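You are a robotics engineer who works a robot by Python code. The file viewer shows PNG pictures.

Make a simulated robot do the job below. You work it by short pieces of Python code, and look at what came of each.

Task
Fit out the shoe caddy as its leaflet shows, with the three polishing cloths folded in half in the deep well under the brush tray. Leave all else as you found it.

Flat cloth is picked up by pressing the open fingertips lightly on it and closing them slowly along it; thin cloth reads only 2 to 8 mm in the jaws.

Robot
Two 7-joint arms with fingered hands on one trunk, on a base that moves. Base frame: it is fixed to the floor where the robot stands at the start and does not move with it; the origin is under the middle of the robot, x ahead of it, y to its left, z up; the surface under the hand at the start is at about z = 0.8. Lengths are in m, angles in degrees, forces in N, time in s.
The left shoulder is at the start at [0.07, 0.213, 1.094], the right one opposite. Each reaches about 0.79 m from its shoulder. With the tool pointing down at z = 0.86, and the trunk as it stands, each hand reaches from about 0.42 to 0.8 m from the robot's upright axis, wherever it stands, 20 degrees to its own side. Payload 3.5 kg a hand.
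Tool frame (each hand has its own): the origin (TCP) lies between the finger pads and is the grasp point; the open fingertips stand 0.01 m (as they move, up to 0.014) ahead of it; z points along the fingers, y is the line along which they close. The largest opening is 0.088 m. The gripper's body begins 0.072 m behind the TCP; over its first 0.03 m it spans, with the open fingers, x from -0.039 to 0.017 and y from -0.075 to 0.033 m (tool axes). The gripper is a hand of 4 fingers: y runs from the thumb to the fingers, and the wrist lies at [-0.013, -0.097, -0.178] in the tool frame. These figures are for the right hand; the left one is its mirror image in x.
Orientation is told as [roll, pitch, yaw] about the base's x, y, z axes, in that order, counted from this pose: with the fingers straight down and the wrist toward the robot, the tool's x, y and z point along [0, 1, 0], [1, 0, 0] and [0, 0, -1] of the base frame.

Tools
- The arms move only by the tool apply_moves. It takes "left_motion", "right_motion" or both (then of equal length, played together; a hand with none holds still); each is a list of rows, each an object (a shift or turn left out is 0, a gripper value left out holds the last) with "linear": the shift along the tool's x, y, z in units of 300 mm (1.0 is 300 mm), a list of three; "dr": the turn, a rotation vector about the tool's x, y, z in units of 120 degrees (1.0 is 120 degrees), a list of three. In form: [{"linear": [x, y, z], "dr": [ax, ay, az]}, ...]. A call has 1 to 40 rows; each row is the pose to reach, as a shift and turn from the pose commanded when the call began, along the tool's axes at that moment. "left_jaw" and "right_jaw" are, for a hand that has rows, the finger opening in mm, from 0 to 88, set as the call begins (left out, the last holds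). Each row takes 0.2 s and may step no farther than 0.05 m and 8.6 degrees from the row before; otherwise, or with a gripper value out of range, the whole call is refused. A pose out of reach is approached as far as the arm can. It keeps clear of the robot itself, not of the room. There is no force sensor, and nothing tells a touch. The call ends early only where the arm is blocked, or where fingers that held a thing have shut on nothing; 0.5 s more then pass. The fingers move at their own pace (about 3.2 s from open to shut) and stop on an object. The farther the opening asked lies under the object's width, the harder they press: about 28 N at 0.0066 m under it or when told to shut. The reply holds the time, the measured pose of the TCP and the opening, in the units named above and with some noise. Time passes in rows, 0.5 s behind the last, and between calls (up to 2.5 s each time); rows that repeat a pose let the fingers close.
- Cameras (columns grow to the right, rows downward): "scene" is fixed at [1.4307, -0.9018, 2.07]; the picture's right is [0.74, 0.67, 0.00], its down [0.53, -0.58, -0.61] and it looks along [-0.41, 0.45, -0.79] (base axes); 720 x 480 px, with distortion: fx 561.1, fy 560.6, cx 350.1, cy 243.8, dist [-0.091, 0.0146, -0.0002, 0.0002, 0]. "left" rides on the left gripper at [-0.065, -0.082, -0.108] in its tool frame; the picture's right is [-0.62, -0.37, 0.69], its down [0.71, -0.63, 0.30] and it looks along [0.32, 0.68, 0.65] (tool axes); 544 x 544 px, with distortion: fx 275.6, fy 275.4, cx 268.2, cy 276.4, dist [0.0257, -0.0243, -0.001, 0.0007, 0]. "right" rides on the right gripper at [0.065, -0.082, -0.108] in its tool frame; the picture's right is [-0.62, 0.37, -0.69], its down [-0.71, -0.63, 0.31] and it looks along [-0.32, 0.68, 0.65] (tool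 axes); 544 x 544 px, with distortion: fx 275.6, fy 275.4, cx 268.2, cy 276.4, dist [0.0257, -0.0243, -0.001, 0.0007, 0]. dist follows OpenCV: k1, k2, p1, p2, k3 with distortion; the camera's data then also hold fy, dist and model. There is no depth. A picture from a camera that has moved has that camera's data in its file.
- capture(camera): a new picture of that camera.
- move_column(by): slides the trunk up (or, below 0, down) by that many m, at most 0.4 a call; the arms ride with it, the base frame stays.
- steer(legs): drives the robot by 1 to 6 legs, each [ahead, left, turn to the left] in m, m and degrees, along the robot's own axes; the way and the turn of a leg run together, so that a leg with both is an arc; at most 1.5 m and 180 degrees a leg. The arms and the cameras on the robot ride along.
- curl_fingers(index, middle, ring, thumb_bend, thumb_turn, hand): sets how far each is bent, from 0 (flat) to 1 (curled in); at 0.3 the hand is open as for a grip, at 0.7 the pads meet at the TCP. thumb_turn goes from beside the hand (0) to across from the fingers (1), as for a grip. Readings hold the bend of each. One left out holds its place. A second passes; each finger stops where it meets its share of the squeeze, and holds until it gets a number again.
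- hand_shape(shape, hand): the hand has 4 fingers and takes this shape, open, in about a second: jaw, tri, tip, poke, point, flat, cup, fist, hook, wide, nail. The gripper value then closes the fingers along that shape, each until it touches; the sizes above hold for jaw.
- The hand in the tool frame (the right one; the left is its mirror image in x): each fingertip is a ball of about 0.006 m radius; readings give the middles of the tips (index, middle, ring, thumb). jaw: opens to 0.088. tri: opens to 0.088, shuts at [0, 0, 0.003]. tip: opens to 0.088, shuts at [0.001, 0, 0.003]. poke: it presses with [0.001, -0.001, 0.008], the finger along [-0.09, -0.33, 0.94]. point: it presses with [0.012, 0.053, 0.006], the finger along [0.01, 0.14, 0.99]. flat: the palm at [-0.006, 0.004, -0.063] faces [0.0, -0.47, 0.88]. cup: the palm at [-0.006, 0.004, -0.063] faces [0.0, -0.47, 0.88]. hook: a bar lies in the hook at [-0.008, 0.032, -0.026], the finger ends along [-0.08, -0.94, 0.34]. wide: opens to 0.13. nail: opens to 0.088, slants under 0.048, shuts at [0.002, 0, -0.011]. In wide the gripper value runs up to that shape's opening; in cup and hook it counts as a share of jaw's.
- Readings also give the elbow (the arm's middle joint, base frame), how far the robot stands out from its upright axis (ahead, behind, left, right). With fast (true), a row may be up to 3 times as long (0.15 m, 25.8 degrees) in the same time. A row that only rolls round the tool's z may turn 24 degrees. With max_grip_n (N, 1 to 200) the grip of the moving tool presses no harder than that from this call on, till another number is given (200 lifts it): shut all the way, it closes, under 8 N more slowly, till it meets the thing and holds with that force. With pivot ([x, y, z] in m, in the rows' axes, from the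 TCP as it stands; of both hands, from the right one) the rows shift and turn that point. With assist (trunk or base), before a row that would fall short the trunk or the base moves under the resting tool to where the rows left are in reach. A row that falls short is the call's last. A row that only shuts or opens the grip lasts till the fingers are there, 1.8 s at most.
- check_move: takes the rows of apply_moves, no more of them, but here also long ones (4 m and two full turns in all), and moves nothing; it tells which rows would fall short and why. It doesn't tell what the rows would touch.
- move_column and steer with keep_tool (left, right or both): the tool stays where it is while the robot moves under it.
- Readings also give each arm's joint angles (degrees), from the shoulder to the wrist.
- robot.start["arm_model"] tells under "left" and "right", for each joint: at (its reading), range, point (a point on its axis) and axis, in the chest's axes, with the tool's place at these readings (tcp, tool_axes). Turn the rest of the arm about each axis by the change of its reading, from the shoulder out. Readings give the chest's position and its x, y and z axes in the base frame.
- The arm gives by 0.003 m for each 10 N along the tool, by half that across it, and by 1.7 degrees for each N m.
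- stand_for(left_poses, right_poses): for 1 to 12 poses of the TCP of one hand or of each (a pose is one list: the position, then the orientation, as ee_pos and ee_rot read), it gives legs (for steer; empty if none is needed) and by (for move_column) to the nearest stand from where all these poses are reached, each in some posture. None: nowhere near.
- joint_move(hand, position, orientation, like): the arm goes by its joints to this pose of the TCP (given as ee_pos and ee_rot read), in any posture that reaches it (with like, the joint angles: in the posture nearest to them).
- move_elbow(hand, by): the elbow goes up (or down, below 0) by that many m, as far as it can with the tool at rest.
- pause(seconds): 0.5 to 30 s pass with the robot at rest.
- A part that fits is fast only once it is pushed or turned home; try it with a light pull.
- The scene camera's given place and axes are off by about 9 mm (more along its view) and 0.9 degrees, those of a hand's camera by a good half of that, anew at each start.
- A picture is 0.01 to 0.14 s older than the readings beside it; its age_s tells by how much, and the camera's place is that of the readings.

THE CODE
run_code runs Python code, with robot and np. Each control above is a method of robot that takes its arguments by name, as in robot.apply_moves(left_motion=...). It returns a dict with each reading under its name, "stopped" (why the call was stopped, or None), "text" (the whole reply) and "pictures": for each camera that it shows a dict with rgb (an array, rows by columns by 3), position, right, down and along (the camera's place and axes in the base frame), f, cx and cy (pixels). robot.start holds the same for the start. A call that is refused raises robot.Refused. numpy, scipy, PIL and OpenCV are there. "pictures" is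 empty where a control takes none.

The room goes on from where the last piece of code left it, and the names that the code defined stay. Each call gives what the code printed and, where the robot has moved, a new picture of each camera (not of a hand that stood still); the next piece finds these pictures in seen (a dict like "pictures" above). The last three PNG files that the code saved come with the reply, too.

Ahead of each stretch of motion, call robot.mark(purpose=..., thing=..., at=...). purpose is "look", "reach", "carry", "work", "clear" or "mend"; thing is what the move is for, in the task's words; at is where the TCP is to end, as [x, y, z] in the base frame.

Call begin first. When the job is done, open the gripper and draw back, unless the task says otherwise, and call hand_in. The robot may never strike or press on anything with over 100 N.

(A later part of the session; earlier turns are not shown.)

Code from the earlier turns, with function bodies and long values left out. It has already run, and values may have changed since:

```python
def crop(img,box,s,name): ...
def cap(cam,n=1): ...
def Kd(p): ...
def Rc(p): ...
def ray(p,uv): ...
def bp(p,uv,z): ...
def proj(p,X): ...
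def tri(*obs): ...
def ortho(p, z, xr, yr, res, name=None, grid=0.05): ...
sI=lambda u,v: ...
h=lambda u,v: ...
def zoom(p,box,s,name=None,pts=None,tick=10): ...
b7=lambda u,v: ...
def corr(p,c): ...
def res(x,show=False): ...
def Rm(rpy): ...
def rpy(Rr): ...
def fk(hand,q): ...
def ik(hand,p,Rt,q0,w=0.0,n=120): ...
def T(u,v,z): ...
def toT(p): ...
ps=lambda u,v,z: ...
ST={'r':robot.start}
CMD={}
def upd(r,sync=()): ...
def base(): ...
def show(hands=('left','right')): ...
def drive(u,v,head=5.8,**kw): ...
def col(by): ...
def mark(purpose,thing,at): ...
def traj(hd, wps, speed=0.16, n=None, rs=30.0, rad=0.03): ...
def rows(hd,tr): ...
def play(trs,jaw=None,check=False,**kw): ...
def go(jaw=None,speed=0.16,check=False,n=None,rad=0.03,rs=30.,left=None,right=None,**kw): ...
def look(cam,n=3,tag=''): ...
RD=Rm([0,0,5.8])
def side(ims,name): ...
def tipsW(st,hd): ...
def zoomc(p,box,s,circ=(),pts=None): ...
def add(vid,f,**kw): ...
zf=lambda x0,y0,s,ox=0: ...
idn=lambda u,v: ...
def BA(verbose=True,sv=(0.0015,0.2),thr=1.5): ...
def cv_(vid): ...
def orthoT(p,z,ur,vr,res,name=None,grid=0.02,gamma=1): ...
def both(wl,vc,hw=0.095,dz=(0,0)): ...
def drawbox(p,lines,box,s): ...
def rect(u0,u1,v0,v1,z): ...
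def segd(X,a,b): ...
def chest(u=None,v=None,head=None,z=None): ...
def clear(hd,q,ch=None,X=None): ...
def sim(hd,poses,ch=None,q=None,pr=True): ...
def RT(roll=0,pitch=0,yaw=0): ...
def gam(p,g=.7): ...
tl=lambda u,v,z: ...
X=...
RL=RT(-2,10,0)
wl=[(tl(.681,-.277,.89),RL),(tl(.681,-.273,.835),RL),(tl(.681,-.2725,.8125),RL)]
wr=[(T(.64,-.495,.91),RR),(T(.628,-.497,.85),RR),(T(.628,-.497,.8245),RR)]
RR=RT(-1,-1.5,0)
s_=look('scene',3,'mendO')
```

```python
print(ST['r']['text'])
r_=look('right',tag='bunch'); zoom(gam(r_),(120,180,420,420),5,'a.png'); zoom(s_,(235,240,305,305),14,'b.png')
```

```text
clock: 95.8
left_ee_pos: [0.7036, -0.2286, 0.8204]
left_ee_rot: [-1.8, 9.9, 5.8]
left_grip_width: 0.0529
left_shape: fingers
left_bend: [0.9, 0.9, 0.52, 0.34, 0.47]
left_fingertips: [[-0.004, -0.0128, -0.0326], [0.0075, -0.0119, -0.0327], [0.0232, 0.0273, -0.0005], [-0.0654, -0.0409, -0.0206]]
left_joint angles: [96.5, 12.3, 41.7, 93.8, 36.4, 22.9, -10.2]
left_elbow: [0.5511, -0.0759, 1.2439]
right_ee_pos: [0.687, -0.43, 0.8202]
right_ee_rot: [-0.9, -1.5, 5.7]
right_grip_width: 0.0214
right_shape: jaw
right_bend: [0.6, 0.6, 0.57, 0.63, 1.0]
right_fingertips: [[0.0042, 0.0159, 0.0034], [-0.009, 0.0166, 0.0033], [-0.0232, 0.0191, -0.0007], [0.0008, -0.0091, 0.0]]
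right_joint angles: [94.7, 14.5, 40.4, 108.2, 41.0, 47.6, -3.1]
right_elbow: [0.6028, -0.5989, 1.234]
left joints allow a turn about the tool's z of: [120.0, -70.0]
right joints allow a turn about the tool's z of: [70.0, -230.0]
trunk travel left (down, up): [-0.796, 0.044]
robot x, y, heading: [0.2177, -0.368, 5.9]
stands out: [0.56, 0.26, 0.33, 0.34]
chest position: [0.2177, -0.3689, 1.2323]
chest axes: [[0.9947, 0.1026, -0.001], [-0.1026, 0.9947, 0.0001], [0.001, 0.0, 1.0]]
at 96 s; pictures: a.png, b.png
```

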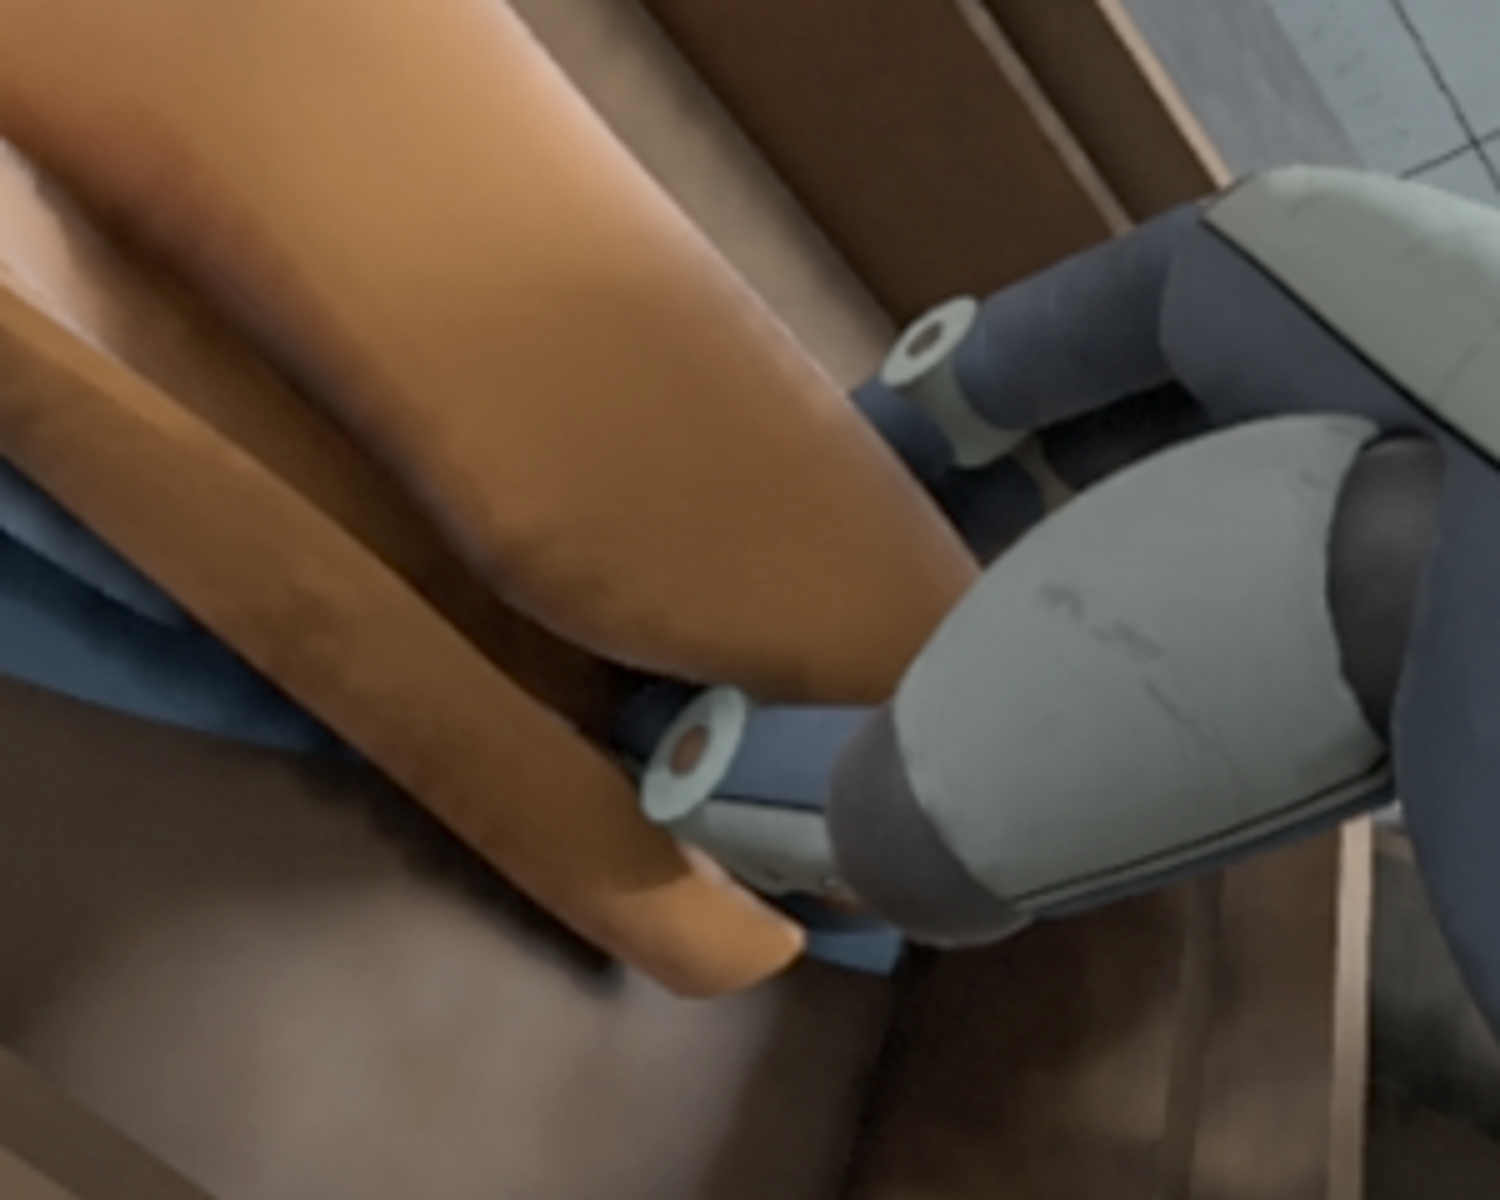

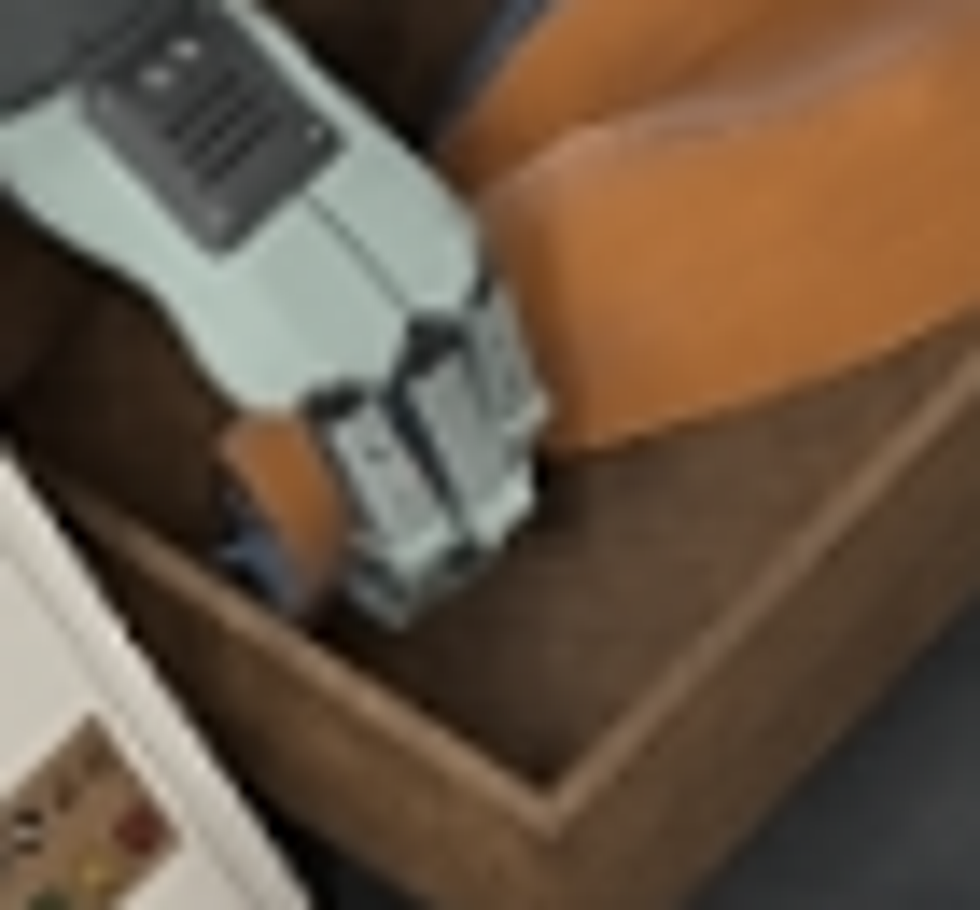

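```python
mark('mend','orange polishing cloth',T(.64,-.497,.90))
go(left=[(tl(.704,-.276,.83),RL)],right=[(T(.640,-.497,.826),RR)],jaw={'right':70},n=8); show(); print(toT(tipsW(ST['r'],'right')))
s_=look('scene',3,'mendO2'); zoom(s_,(220,180,360,320),7,'a.png')
```

```text
t 98.2 stopped None base [ 0.1796 -0.3881] 5.9 chest z 1.2327
left T [ 0.6756 -0.2986  0.8361] rot [-2.0, 10.1, 5.6] err [-0.0003 -0.0001  0.    ] w 0.0529 elb [ 0.539 -0.124  1.256] q [98.6, 13.8, 43.4, 96.8, 38.6, 22.9, -9.7]
   tips [[-0.004, -0.0128, -0.0326], [0.0075, -0.0119, -0.0327], [0.0233, 0.0281, 0.0002], [-0.0657, -0.0399, -0.0204]]
right T [ 0.6403 -0.4979  0.8261] rot [-1.0, -1.4, 5.8] err [ 0.0003 -0.0009  0.0001] w 0.0706 elb [ 0.539 -0.658  1.24 ] q [95.8, 14.8, 40.9, 109.6, 42.5, 47.6, -1.9]
   tips [[0.005, 0.0408, 0.0024], [-0.0087, 0.0406, 0.0034], [-0.0232, 0.0416, 0.0001], [0.0001, -0.042, 0.0032]]
[[ 0.6811 -0.4929  0.8246]
 [ 0.6809 -0.5066  0.8238]
 [ 0.6818 -0.521   0.8274]
 [ 0.5984 -0.4978  0.8219]]
at 98 s; pictures: scene, right, left, a.png
```

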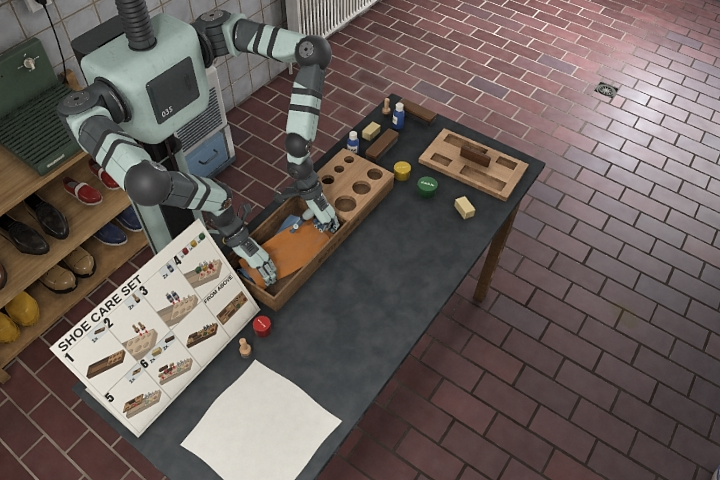

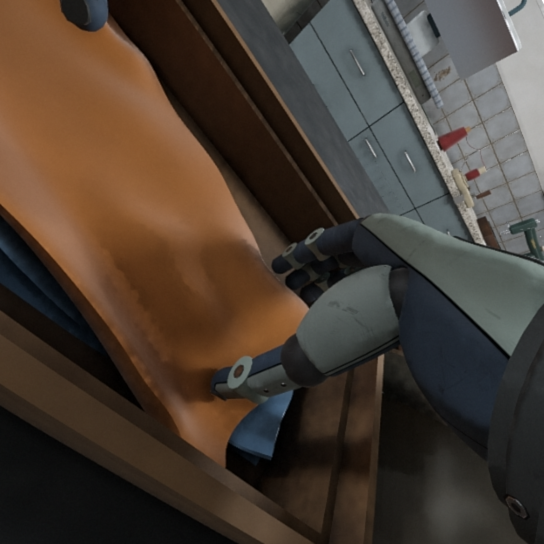

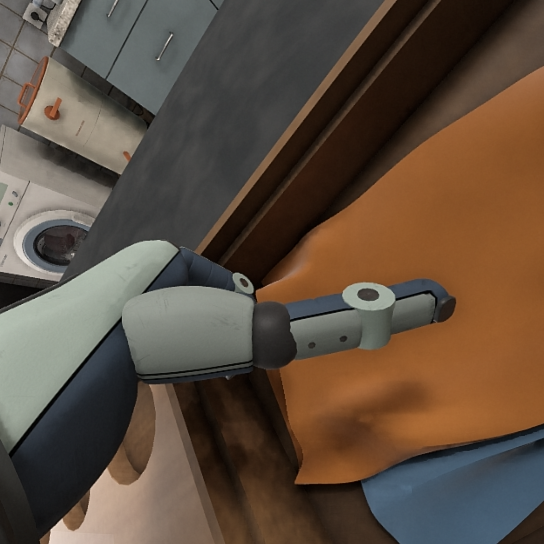

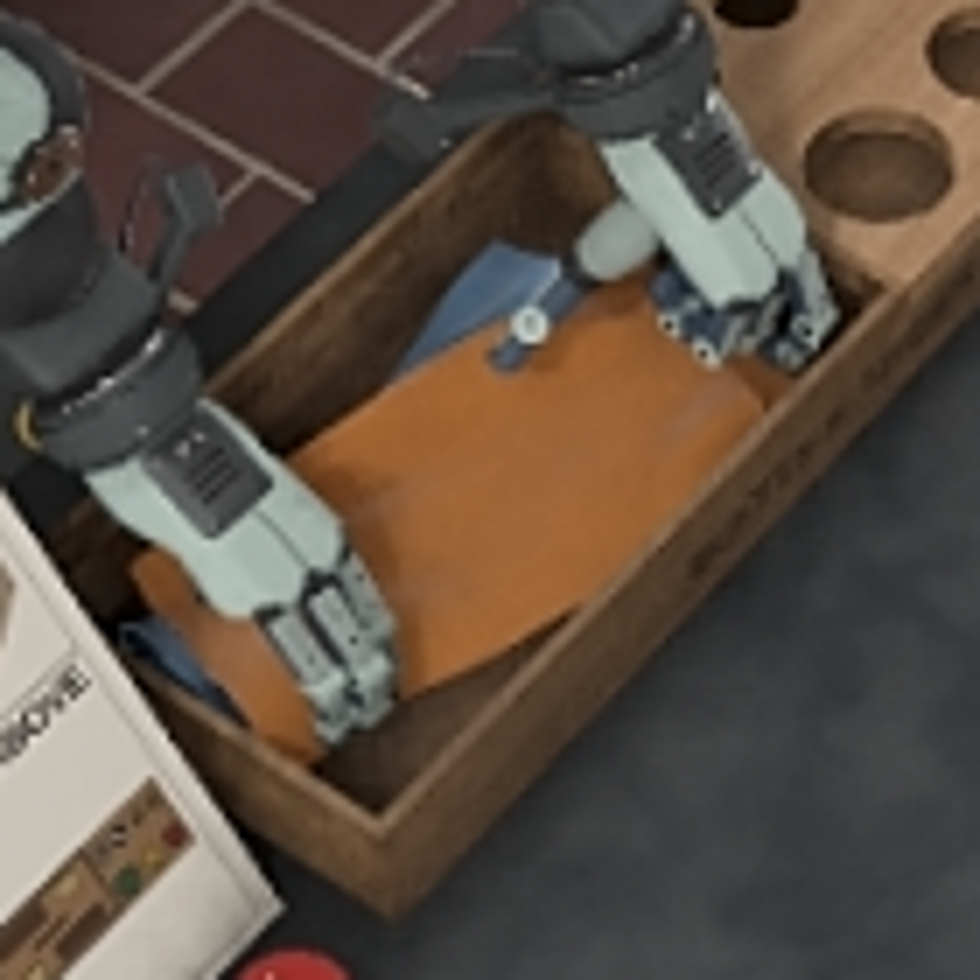

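```python
mark('clear','orange polishing cloth',T(.68,-.395,.97))
go(left=[(T(.672,-.299,.90),RL),(T(.67,-.30,.97),RD)],right=[(T(.641,-.497,.89),RR),(T(.67,-.49,.97),RD)],speed=0.08); show()
s_=look('scene',4,'laidO2'); r_=look('right',tag='laidO2'); l=look('left',tag='laidO2')
side([orthoT(l,.812,(.53,.77),(-.58,-.22),.0005,gamma=.7),orthoT(r_,.812,(.53,.77),(-.58,-.22),.0005,gamma=.7)],'a.png')
side([orthoT(s_,.812,(.53,.77),(-.58,-.22),.0005,gamma=.7),zoom(s_,(235,205,335,305),8)],'b.png')
side([zoom(gam(l),(290,200,544,544),3),zoom(gam(r_),(0,200,270,544),3)],'c.png')
```

```text
t 101.1 stopped None base [ 0.1795 -0.3881] 5.9 chest z 1.2328
left T [ 0.6705 -0.3008  0.9702] rot [-0.1, -0.1, 5.7] err [ 0.0005 -0.0008  0.0002] w 0.0529 elb [ 0.512 -0.115  1.353] q [118.2, 15.9, 49.5, 116.3, 53.2, 25.8, 4.9]
   tips [[-0.004, -0.0128, -0.0326], [0.0075, -0.0119, -0.0327], [0.0233, 0.0281, 0.0002], [-0.0657, -0.0399, -0.0204]]
right T [ 0.6702 -0.4903  0.9696] rot [0.1, -0.1, 5.7] err [ 0.0002 -0.0003 -0.0004] w 0.0706 elb [ 0.511 -0.682  1.344] q [116.6, 20.2, 51.3, 117.3, 55.0, 27.3, 2.1]
   tips [[0.005, 0.0408, 0.0024], [-0.0087, 0.0406, 0.0034], [-0.0232, 0.0416, 0.0001], [0.0001, -0.042, 0.0032]]
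at 101 s; pictures: scene, right, left, a.png, b.png, c.png
```

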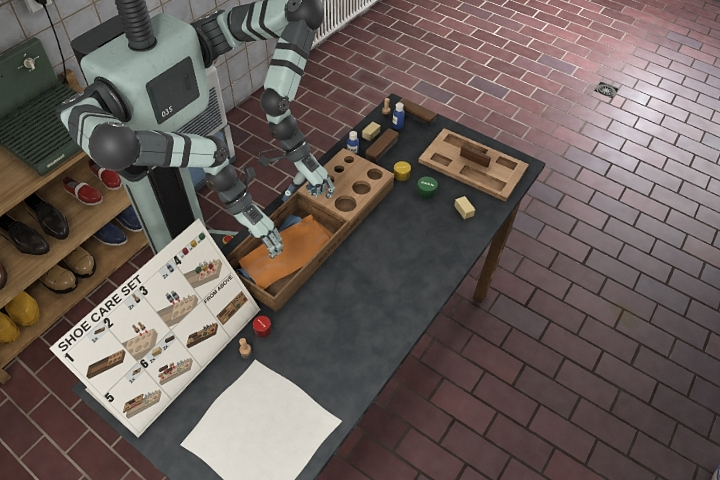

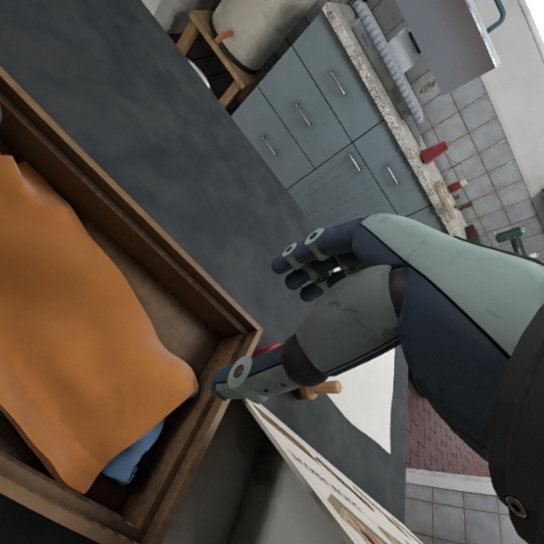

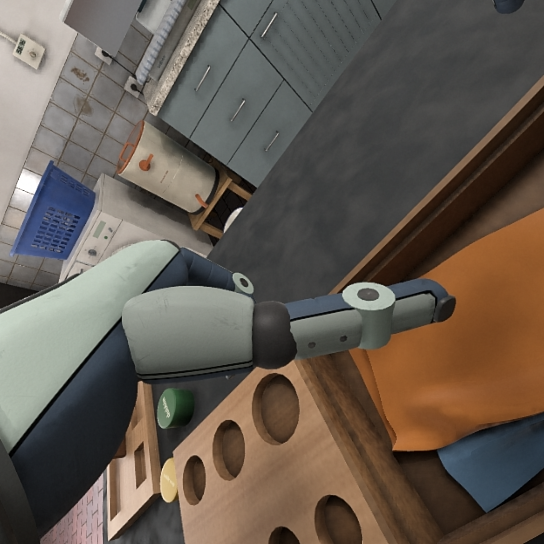

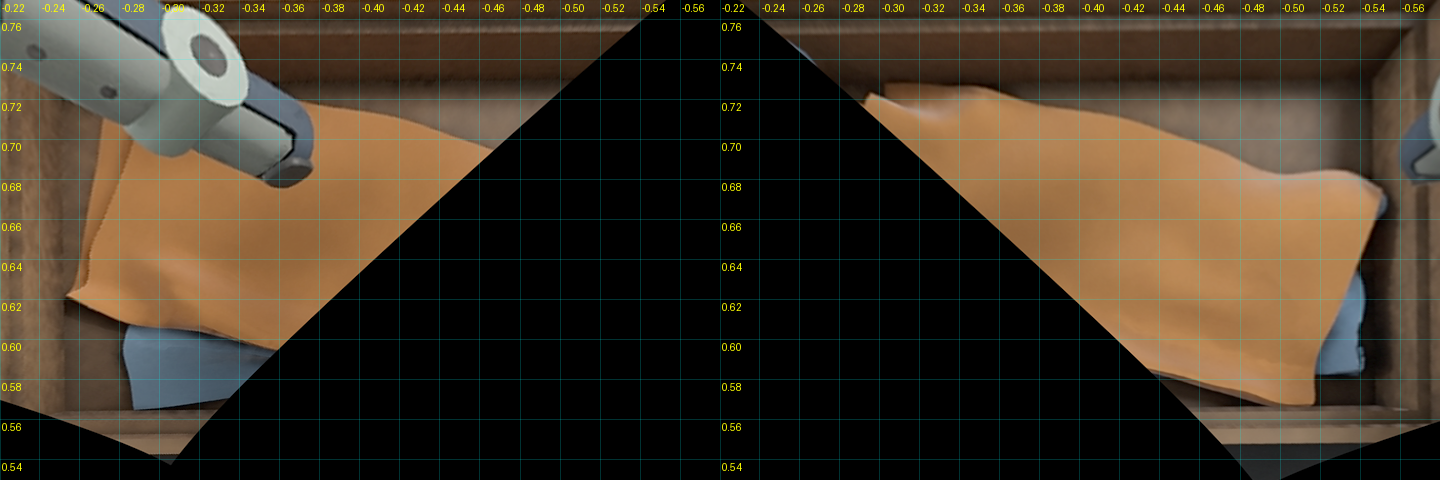

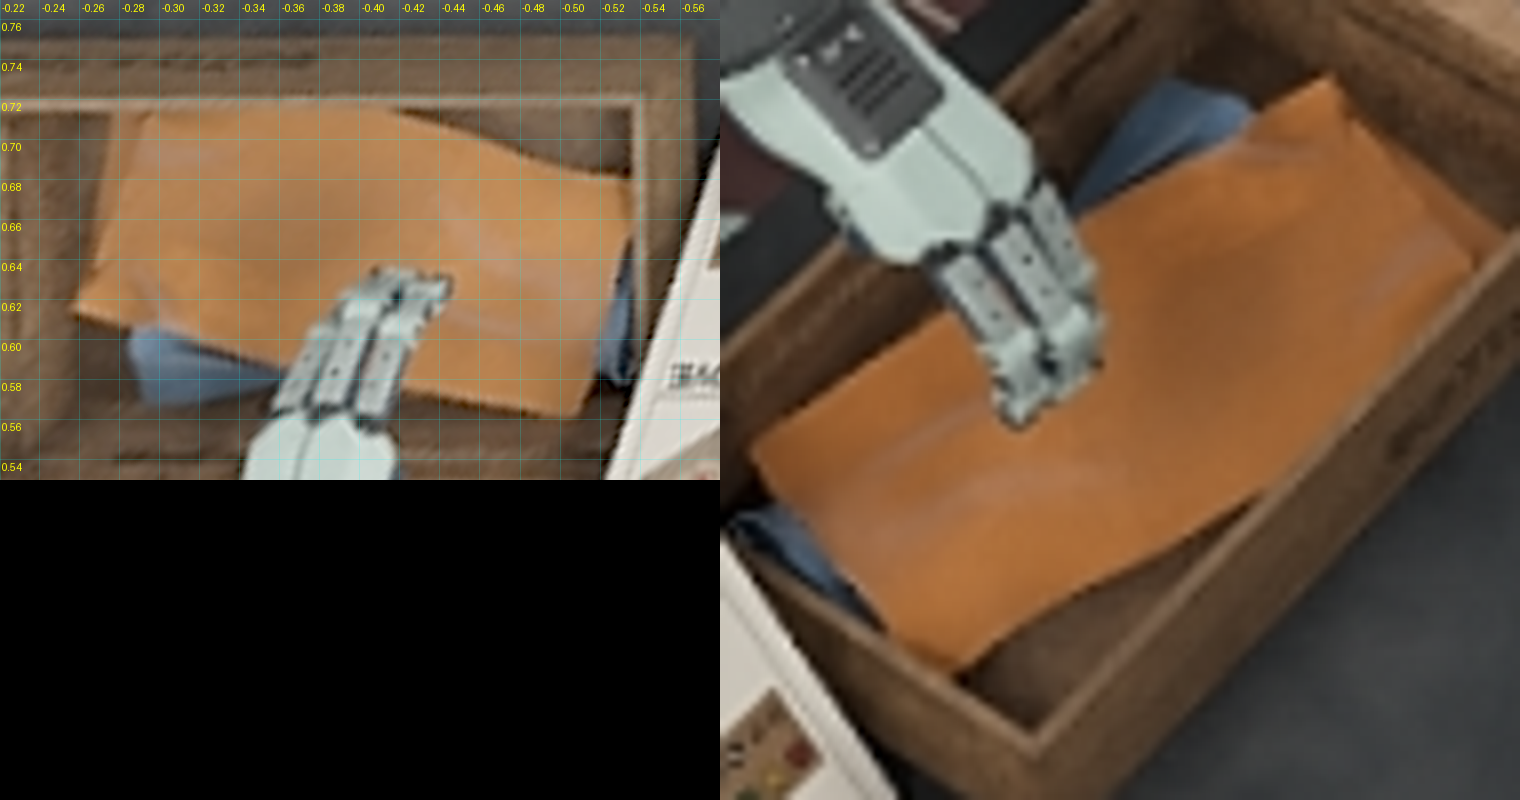

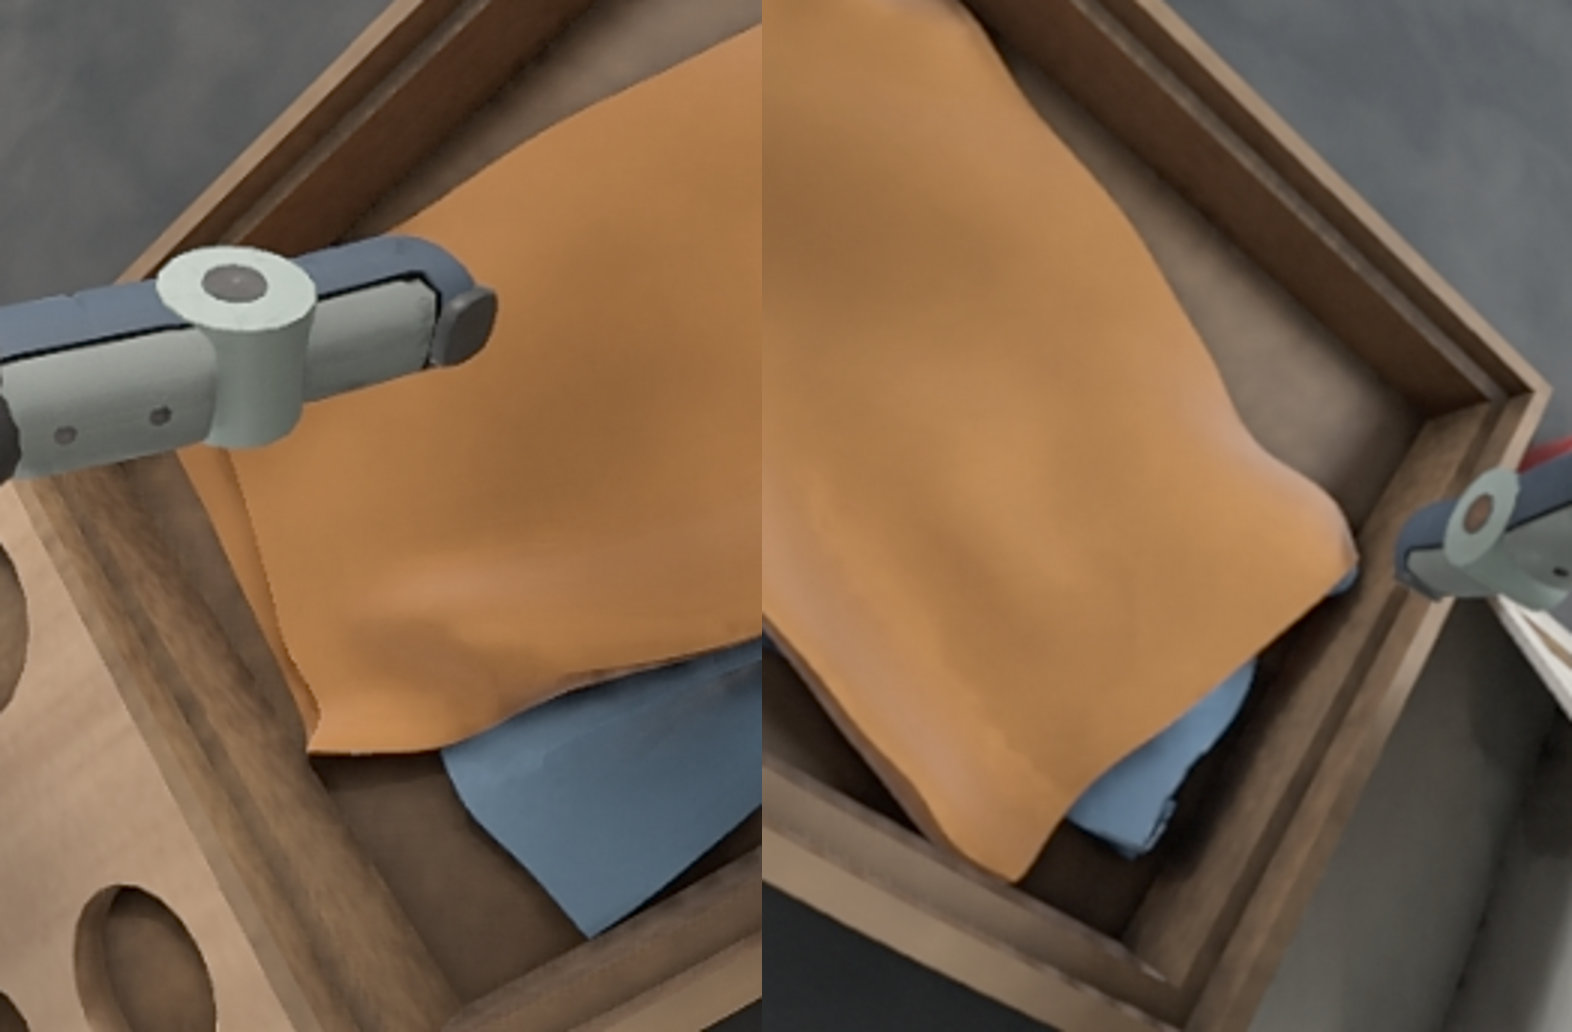

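```python
Sx=cv_(0)
for z in(0.25,0.28):
    print(z,bp(Sx,[(90+u/4,v/4) for u,v in[(632,640),(742,650),(830,720),(380,815),(400,895),(470,955),(440,720)]],z)[:,:2].round(3).tolist())
print('leg',toT(bp(cv_(2),[h(507,1150),h(518,1122)],0)),toT(bp(Sx,(478,302),0)))
for u,v,hd_ in((.33,-.64,-9),(.32,-.63,-12),(.33,-.65,-5)):
    ch=chest(u,v,hd_,1.233); print(u,v,hd_)
    sim('left',[(T(.923,-.728,1.0),RD),(T(.923,-.728,.805),RD)],ch); sim('right',[(T(.923,-.918,1.0),RD),(T(.923,-.918,.805),RD)],ch)
orthoT(cv_(4),.7956,(.75,1.1),(-1.0,-.65),.0005,'a.png')
```

```text
0.25 [[-0.162, 0.164], [-0.057, 0.239], [0.097, 0.23], [-0.161, -0.2], [-0.055, -0.254], [0.063, -0.255], [-0.226, -0.067]]
0.28 [[-0.136, 0.146], [-0.032, 0.22], [0.119, 0.211], [-0.135, -0.212], [-0.03, -0.265], [0.086, -0.265], [-0.198, -0.081]]
leg [[ 0.506  -0.9544  0.    ]
 [ 0.5479 -0.9538  0.    ]] [1.0402 0.3043 0.    ]
0.33 -0.64 -9
left [ 0.923 -0.728  1.   ] e 0.0 [114.   3.  51.  81.  58.   8.   3.] elb [ 0.72 -0.53  1.34] clr [0.18  0.252 0.249 0.248 0.251]
left [ 0.923 -0.728  0.805] e 0.0 [87. -4. 40. 60. 43. 18. -1.] elb [ 0.72 -0.56  1.19] clr [0.12  0.164 0.151 0.151 0.156]
right [ 0.923 -0.918  1.   ] e 0.0 [110.  19.  49.  75.  35.  -1. -42.] elb [ 0.59 -1.    1.32] clr [0.182 0.203 0.242 0.247 0.249]
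right [ 0.923 -0.918  0.805] e 0.0 [ 83.  11.  44.  53.  18.   4. -47.] elb [ 0.61 -0.97  1.18] clr [0.074 0.081 0.145 0.149 0.154]
0.32 -0.63 -12
left [ 0.923 -0.728  1.   ] e 0.0 [114.   5.  50.  80.  58.   8.   3.] elb [ 0.72 -0.53  1.34] clr [0.181 0.251 0.249 0.248 0.251]
left [ 0.923 -0.728  0.805] e 0.0 [87. -2. 40. 59. 43. 17. -0.] elb [ 0.72 -0.57  1.19] clr [0.12  0.163 0.151 0.151 0.156]
right [ 0.923 -0.918  1.   ] e 0.0 [108.  13.  49.  66.  34.  -5. -44.] elb [ 0.58 -0.98  1.31] clr [0.18  0.193 0.237 0.247 0.249]
right [ 0.923 -0.918  0.805] e 0.0 [ 79.   4.  44.  40.  18.  -3. -49.] elb [ 0.59 -0.94  1.16] clr [0.053 0.057 0.139 0.149 0.154]
0.33 -0.65 -5
left [ 0.923 -0.728  1.   ] e 0.0 [113.  -0.  52.  78.  57.   7.   0.] elb [ 0.7  -0.53  1.33] clr [0.18  0.249 0.249 0.248 0.251]
left [ 0.923 -0.728  0.805] e 0.0 [85. -8. 40. 56. 42. 16. -4.] elb [ 0.71 -0.57  1.19] clr [0.112 0.152 0.151 0.151 0.156]
right [ 0.923 -0.918  1.   ] e 0.0 [112.  24.  48.  81.  36.   3. -40.] elb [ 0.6  -1.02  1.32] clr [0.181 0.21  0.244 0.247 0.249]
right [ 0.923 -0.918  0.805] e 0.0 [ 85.  16.  43.  60.  17.   9. -45.] elb [ 0.63 -0.99  1.19] clr [0.085 0.096 0.149 0.149 0.154]
at 101 s; pictures: a.png
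```

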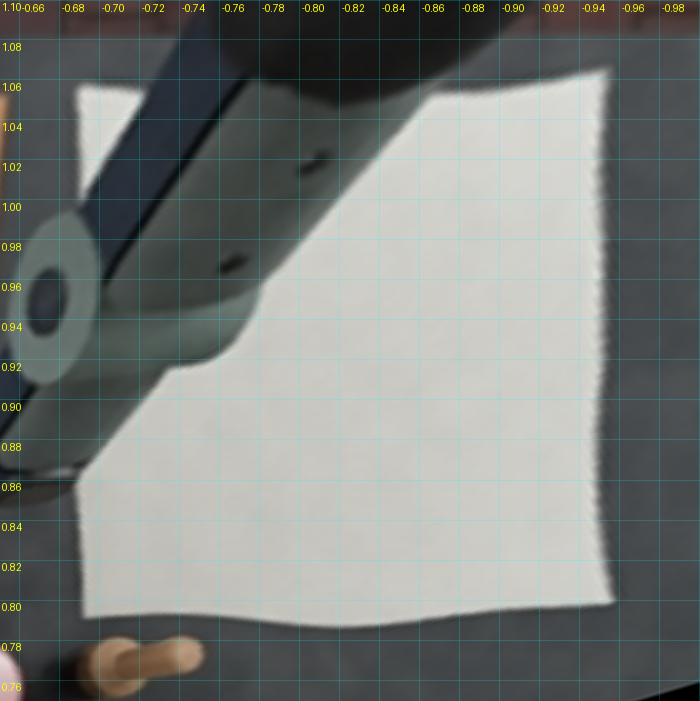

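```python
mark('reach','white polishing cloth',T(.923,-.82,.83))
RW=RT(0,0,10.8)
go(left=[(T(.80,-.355,1.0),RW)],right=[(T(.72,-.50,.99),RT(0,0,4)),(T(.83,-.535,1.0),RW)],jaw=56,speed=0.14)
drive(0.33,-0.65,-5); show()
go(left=[(T(.922,-.727,.90),RD),(T(.922,-.727,.825),RD)],right=[(T(.924,-.913,.90),RD),(T(.924,-.913,.825),RD)],speed=0.15); show()
print(clear('right',ST['r']['right_joint angles']))
for hd in('left','right'): print(toT(tipsW(ST['r'],hd)))
l=look('left',tag='hoverW'); r_=look('right',tag='hoverW'); s_=look('scene',3,'hoverW')
side([orthoT(l,.797,(.76,1.1),(-1,-.65),.0006),orthoT(r_,.797,(.76,1.1),(-1,-.65),.0006)],'a.png')
side([orthoT(s_,.812,(.53,.77),(-.58,-.22),.0005,gamma=.7),zoom(s_,(235,205,335,305),7)],'b.png')
```

```text
t 106.2 stopped None base [ 0.3315 -0.6456] -5.2 chest z 1.2324
left T [ 0.9471 -0.7344  0.9989] rot [0.3, 0.3, 5.6] err [0. 0. 0.] w 0.0564 elb [ 0.707 -0.536  1.323] q [111.4, -2.2, 51.4, 71.1, 56.1, 4.4, -3.5]
   tips [[-0.0051, 0.0327, 0.0027], [0.0093, 0.0349, 0.0031], [0.0231, 0.0335, -0.0006], [0.0003, -0.0351, 0.0028]]
right T [ 0.9427 -0.9154  0.9989] rot [0.1, 0.0, 5.5] err [0. 0. 0.] w 0.0563 elb [ 0.605 -1.005  1.32 ] q [112.0, 21.5, 47.6, 77.0, 35.3, 0.7, -39.6]
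   tips [[0.0047, 0.0327, 0.0028], [-0.0091, 0.0329, 0.0036], [-0.0227, 0.0352, 0.0006], [0.0002, -0.0334, 0.0034]]
t 108.4 stopped None base [ 0.3314 -0.6457] -5.2 chest z 1.2325
left T [ 0.9224 -0.726   0.8259] rot [-0.1, 0.1, 5.7] err [0.0004 0.001  0.0009] w 0.0564 elb [ 0.715 -0.556  1.213] q [90.3, -6.6, 41.4, 63.7, 44.0, 17.4, -0.7]
   tips [[-0.0051, 0.0327, 0.0027], [0.0093, 0.0349, 0.0031], [0.0231, 0.0335, -0.0006], [0.0003, -0.0351, 0.0028]]
right T [ 0.923  -0.9116  0.8257] rot [0.0, 0.0, 5.5] err [-0.001   0.0014  0.0007] w 0.0563 elb [ 0.626 -0.993  1.211] q [89.9, 17.9, 42.6, 67.4, 19.4, 11.1, -43.0]
   tips [[0.0047, 0.0327, 0.0028], [-0.0091, 0.0329, 0.0036], [-0.0227, 0.0352, 0.0006], [0.0002, -0.0334, 0.0034]]
[0.103 0.115 0.159 0.158 0.162]
[[ 0.955  -0.7312  0.8232]
 [ 0.9573 -0.7168  0.8227]
 [ 0.9559 -0.703   0.8264]
 [ 0.8872 -0.7257  0.8232]]
[[ 0.9557 -0.9071  0.8229]
 [ 0.9558 -0.9209  0.8221]
 [ 0.9581 -0.9345  0.8251]
 [ 0.8896 -0.9113  0.8223]]
at 108 s; pictures: scene, right, left, a.png, b.png
```

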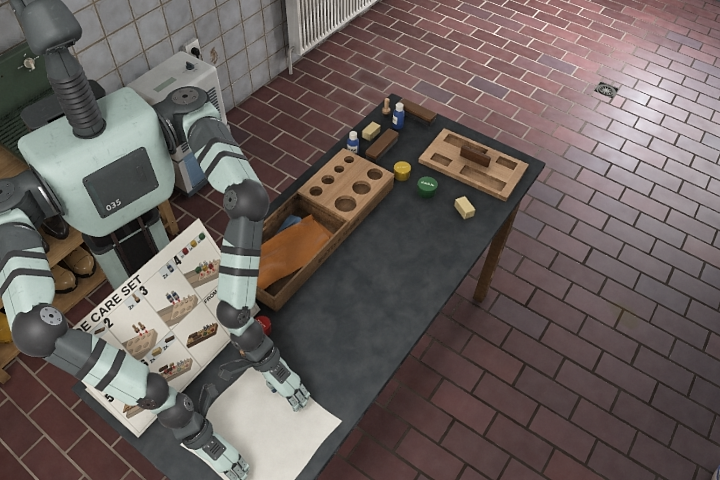

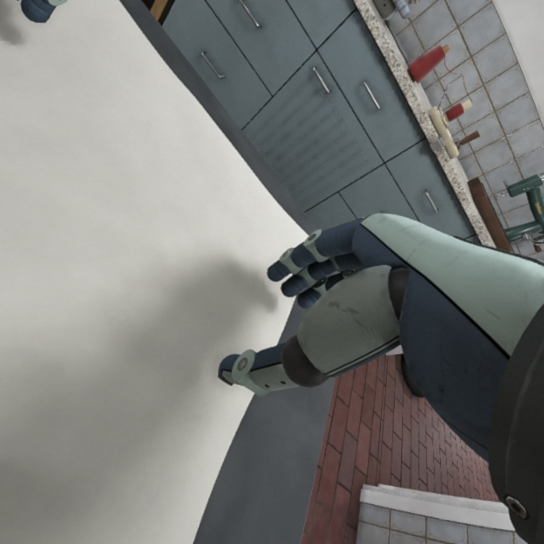

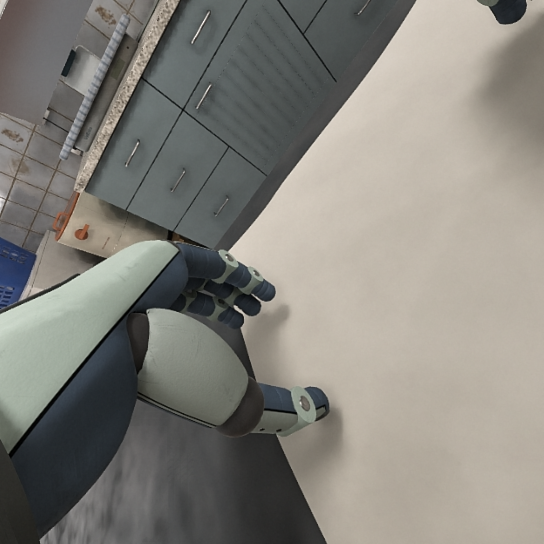

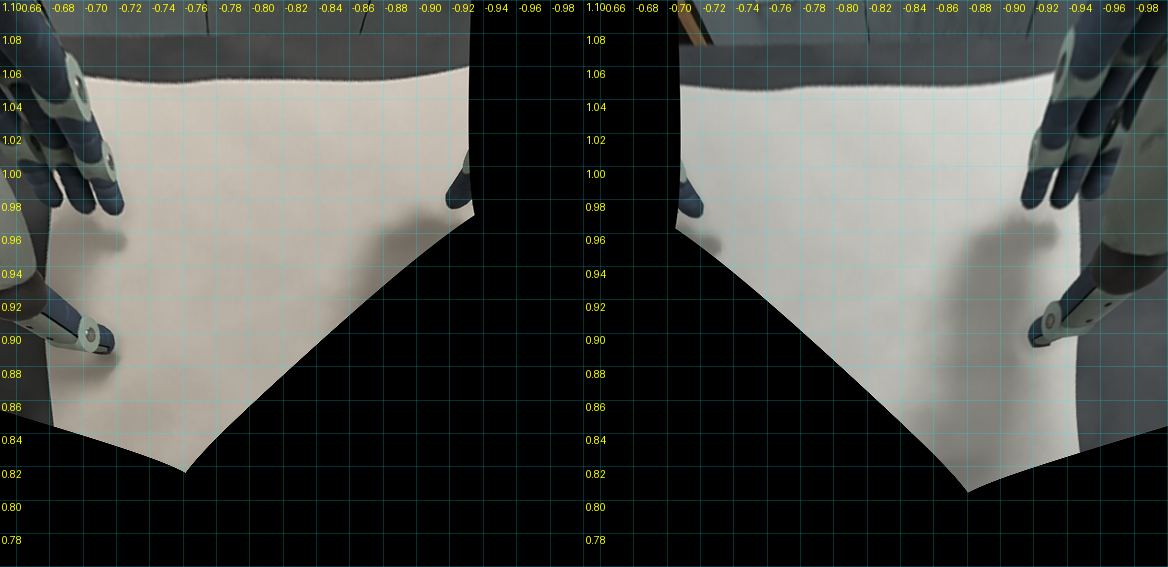

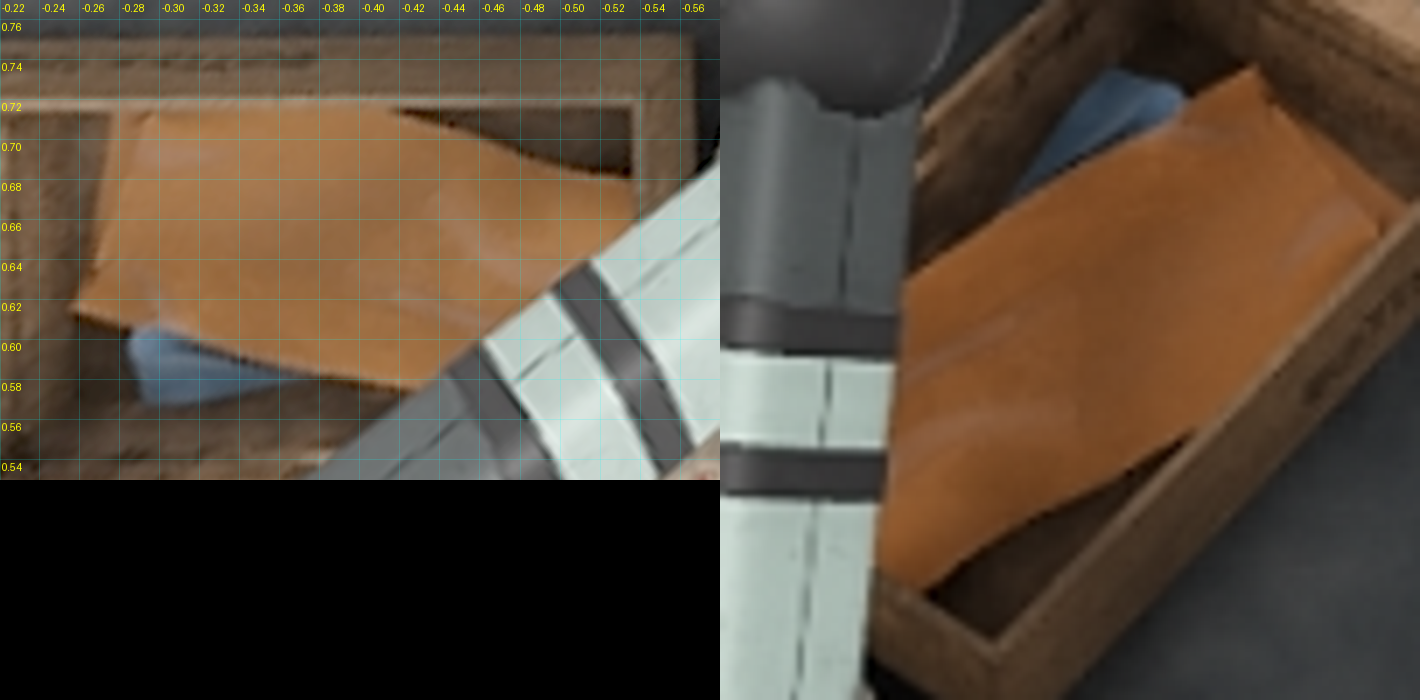

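```python
mark('work','white polishing cloth',T(.924,-.814,.805))
go(left=[(T(.926,-.721,.815),RD),(T(.926,-.721,.8035),RD)],right=[(T(.923,-.907,.815),RD),(T(.923,-.907,.803),RD)],speed=0.035); show()
go(left=[(T(.926,-.721,.8035),RD)],right=[(T(.923,-.907,.803),RD)],jaw=0,n=6); show()
s_=look('scene',3,'pinchW'); orthoT(s_,0.797,(0.75,1.1),(-1,-0.65),0.0005,'a.png')
```

```text
t 109.9 stopped None base [ 0.3314 -0.6457] -5.2 chest z 1.2331
left T [ 0.9258 -0.7201  0.8079] rot [-0.2, -0.1, 5.7] err [-0.0002  0.0009  0.0044] w 0.0563 elb [ 0.713 -0.557  1.197] q [87.2, -6.8, 39.6, 59.8, 41.3, 17.1, -2.3]
   tips [[-0.0051, 0.0327, 0.0027], [0.0092, 0.0338, 0.0029], [0.0231, 0.0335, -0.0006], [0.0003, -0.0351, 0.0028]]
right T [ 0.9227 -0.9053  0.8069] rot [0.1, -0.2, 5.5] err [-0.0003  0.0017  0.0039] w 0.0559 elb [ 0.629 -0.982  1.195] q [86.6, 15.7, 42.2, 63.4, 17.8, 10.8, -43.0]
   tips [[0.0047, 0.0327, 0.0028], [-0.0091, 0.0329, 0.0036], [-0.0227, 0.0352, 0.0006], [-0.0006, -0.0346, 0.0025]]
STOPPED stopped in row 6 (left hand): the held thing left the tool; the commanded pose is now the measured one clock: 114.4
left_ee_pos: [0.9947, -0.6229, 0.8082]
left_ee_rot: [-0.1, -0.3, 5.6]
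left_grip_width: 0.0
left_shape: jaw
left_bend: [0.7, 0.71, 0.72, 0.7, 1.0]
left_fingertips: [[-0.0056, 0.0029, 0.004], [0.0099, 0.0033, 0.0038], [0.0246, -0.0013, 0.0001], [0.0012, 0.0108, -0.0021]]
left_joint angles
t 114.4 stopped stopped in row 6 (left hand): the held thing left the tool; the commanded pose is now the measured one base [ 0.3315 -0.6456] -5.1 chest z 1.2327
left T [ 0.9267 -0.7202  0.8082] rot [-0.1, -0.3, 5.6] err [0. 0. 0.] w 0.0 elb [ 0.713 -0.557  1.197] q [87.4, -6.8, 39.5, 60.1, 41.3, 17.4, -2.2]
   tips [[-0.0056, 0.0029, 0.004], [0.0099, 0.0033, 0.0038], [0.0246, -0.0013, 0.0001], [0.0012, 0.0108, -0.0021]]
right T [ 0.923  -0.9048  0.8067] rot [0.1, -0.3, 5.6] err [0. 0. 0.] w 0.0065 elb [ 0.629 -0.982  1.195] q [86.7, 15.8, 42.1, 63.7, 17.7, 11.1, -43.0]
   tips [[0.0046, 0.0066, 0.0016], [-0.0103, 0.0108, 0.0025], [-0.0226, 0.0046, 0.0003], [-0.0019, 0.003, -0.0037]]
at 115 s; pictures: scene, right, left, a.png
```

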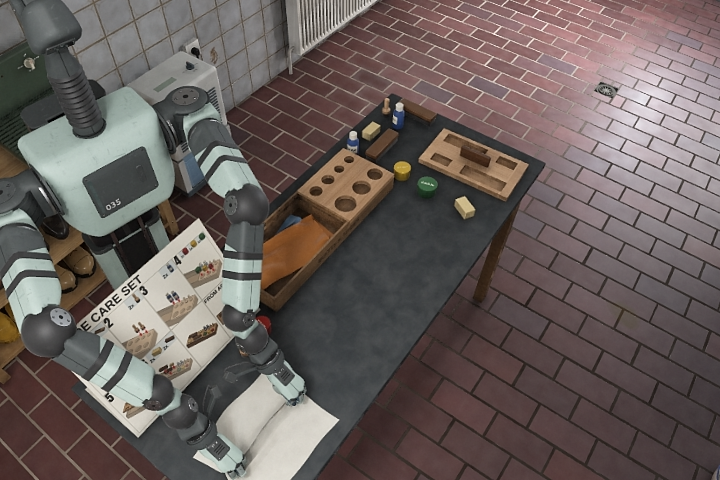

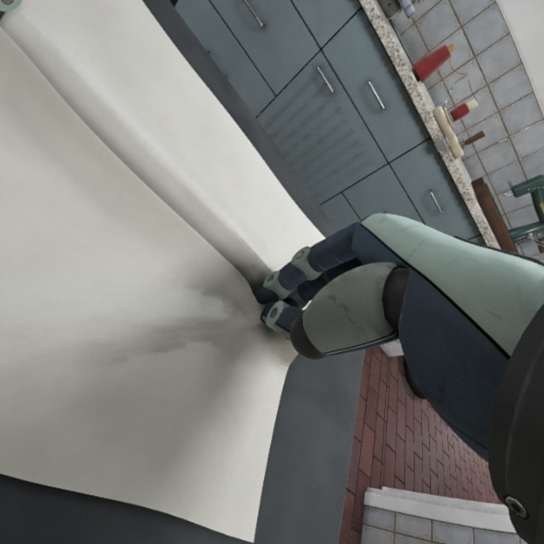

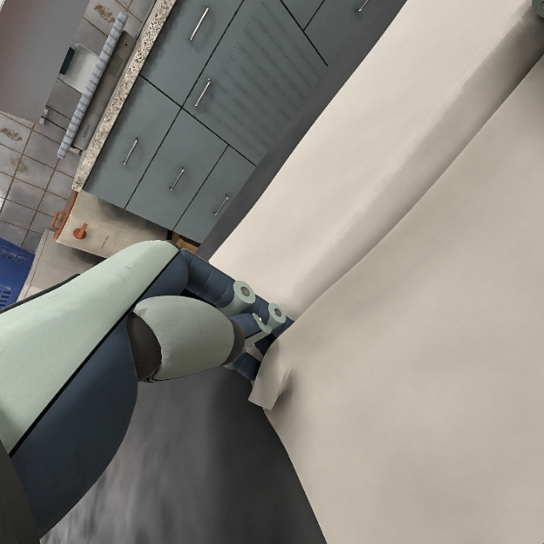

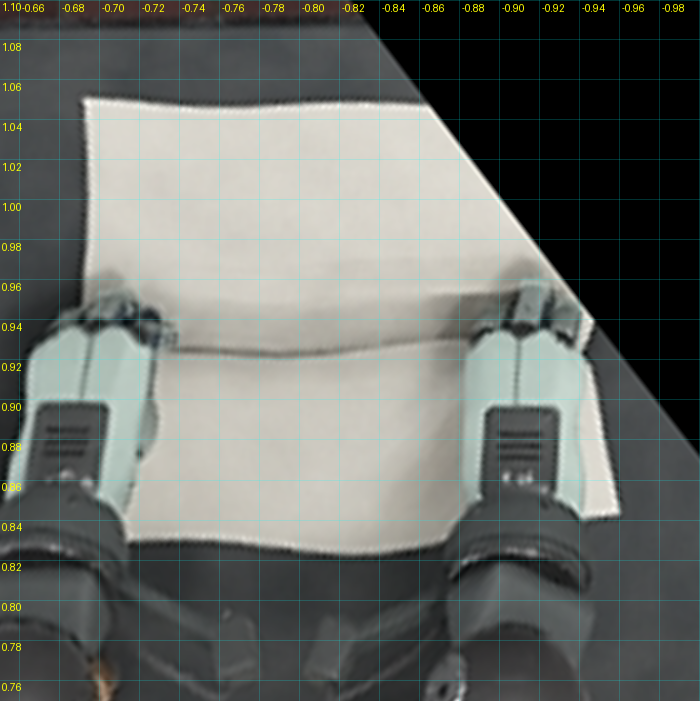

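```python
mark('mend','white polishing cloth',T(.938,-.814,.835))
CMD['left']=(T(.926,-.721,.8035),RD); CMD['right']=(T(.923,-.907,.803),RD)
go(left=[(T(.928,-.721,.812),RD),(T(.934,-.721,.84),RD)],right=[(T(.924,-.907,.812),RD),(T(.926,-.907,.814),RD),(T(.938,-.907,.84),RD)],jaw=48,n=12); show()
l=look('left',tag='hoverW2'); r_=look('right',tag='hoverW2'); s_=look('scene',3,'hoverW2')
side([orthoT(l,.797,(.78,1.1),(-.98,-.66),.0006),orthoT(r_,.797,(.78,1.1),(-.98,-.66),.0006),orthoT(s_,.797,(.78,1.1),(-.98,-.66),.0006)],'a.png')
```

```text
t 117.8 stopped None base [ 0.3315 -0.6457] -5.2 chest z 1.2327
left T [ 0.9349 -0.7199  0.8434] rot [-0.1, -0.2, 5.6] err [0.0009 0.0011 0.0034] w 0.0486 elb [ 0.718 -0.55   1.226] q [92.9, -5.3, 41.2, 64.5, 43.6, 15.7, -1.4]
   tips [[-0.0061, 0.0293, 0.004], [0.0082, 0.03, 0.0032], [0.0237, 0.0298, 0.0005], [-0.0002, -0.0308, 0.0035]]
right T [ 0.9387 -0.905   0.8429] rot [0.1, -0.2, 5.6] err [0.0007 0.002  0.0029] w 0.0483 elb [ 0.631 -0.983  1.219] q [91.4, 15.7, 42.8, 64.8, 21.0, 8.4, -41.8]
   tips [[0.0045, 0.0294, 0.0027], [-0.0087, 0.0296, 0.0024], [-0.0231, 0.0298, 0.0006], [-0.0002, -0.0312, 0.0036]]
at 118 s; pictures: scene, right, left, a.png
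```

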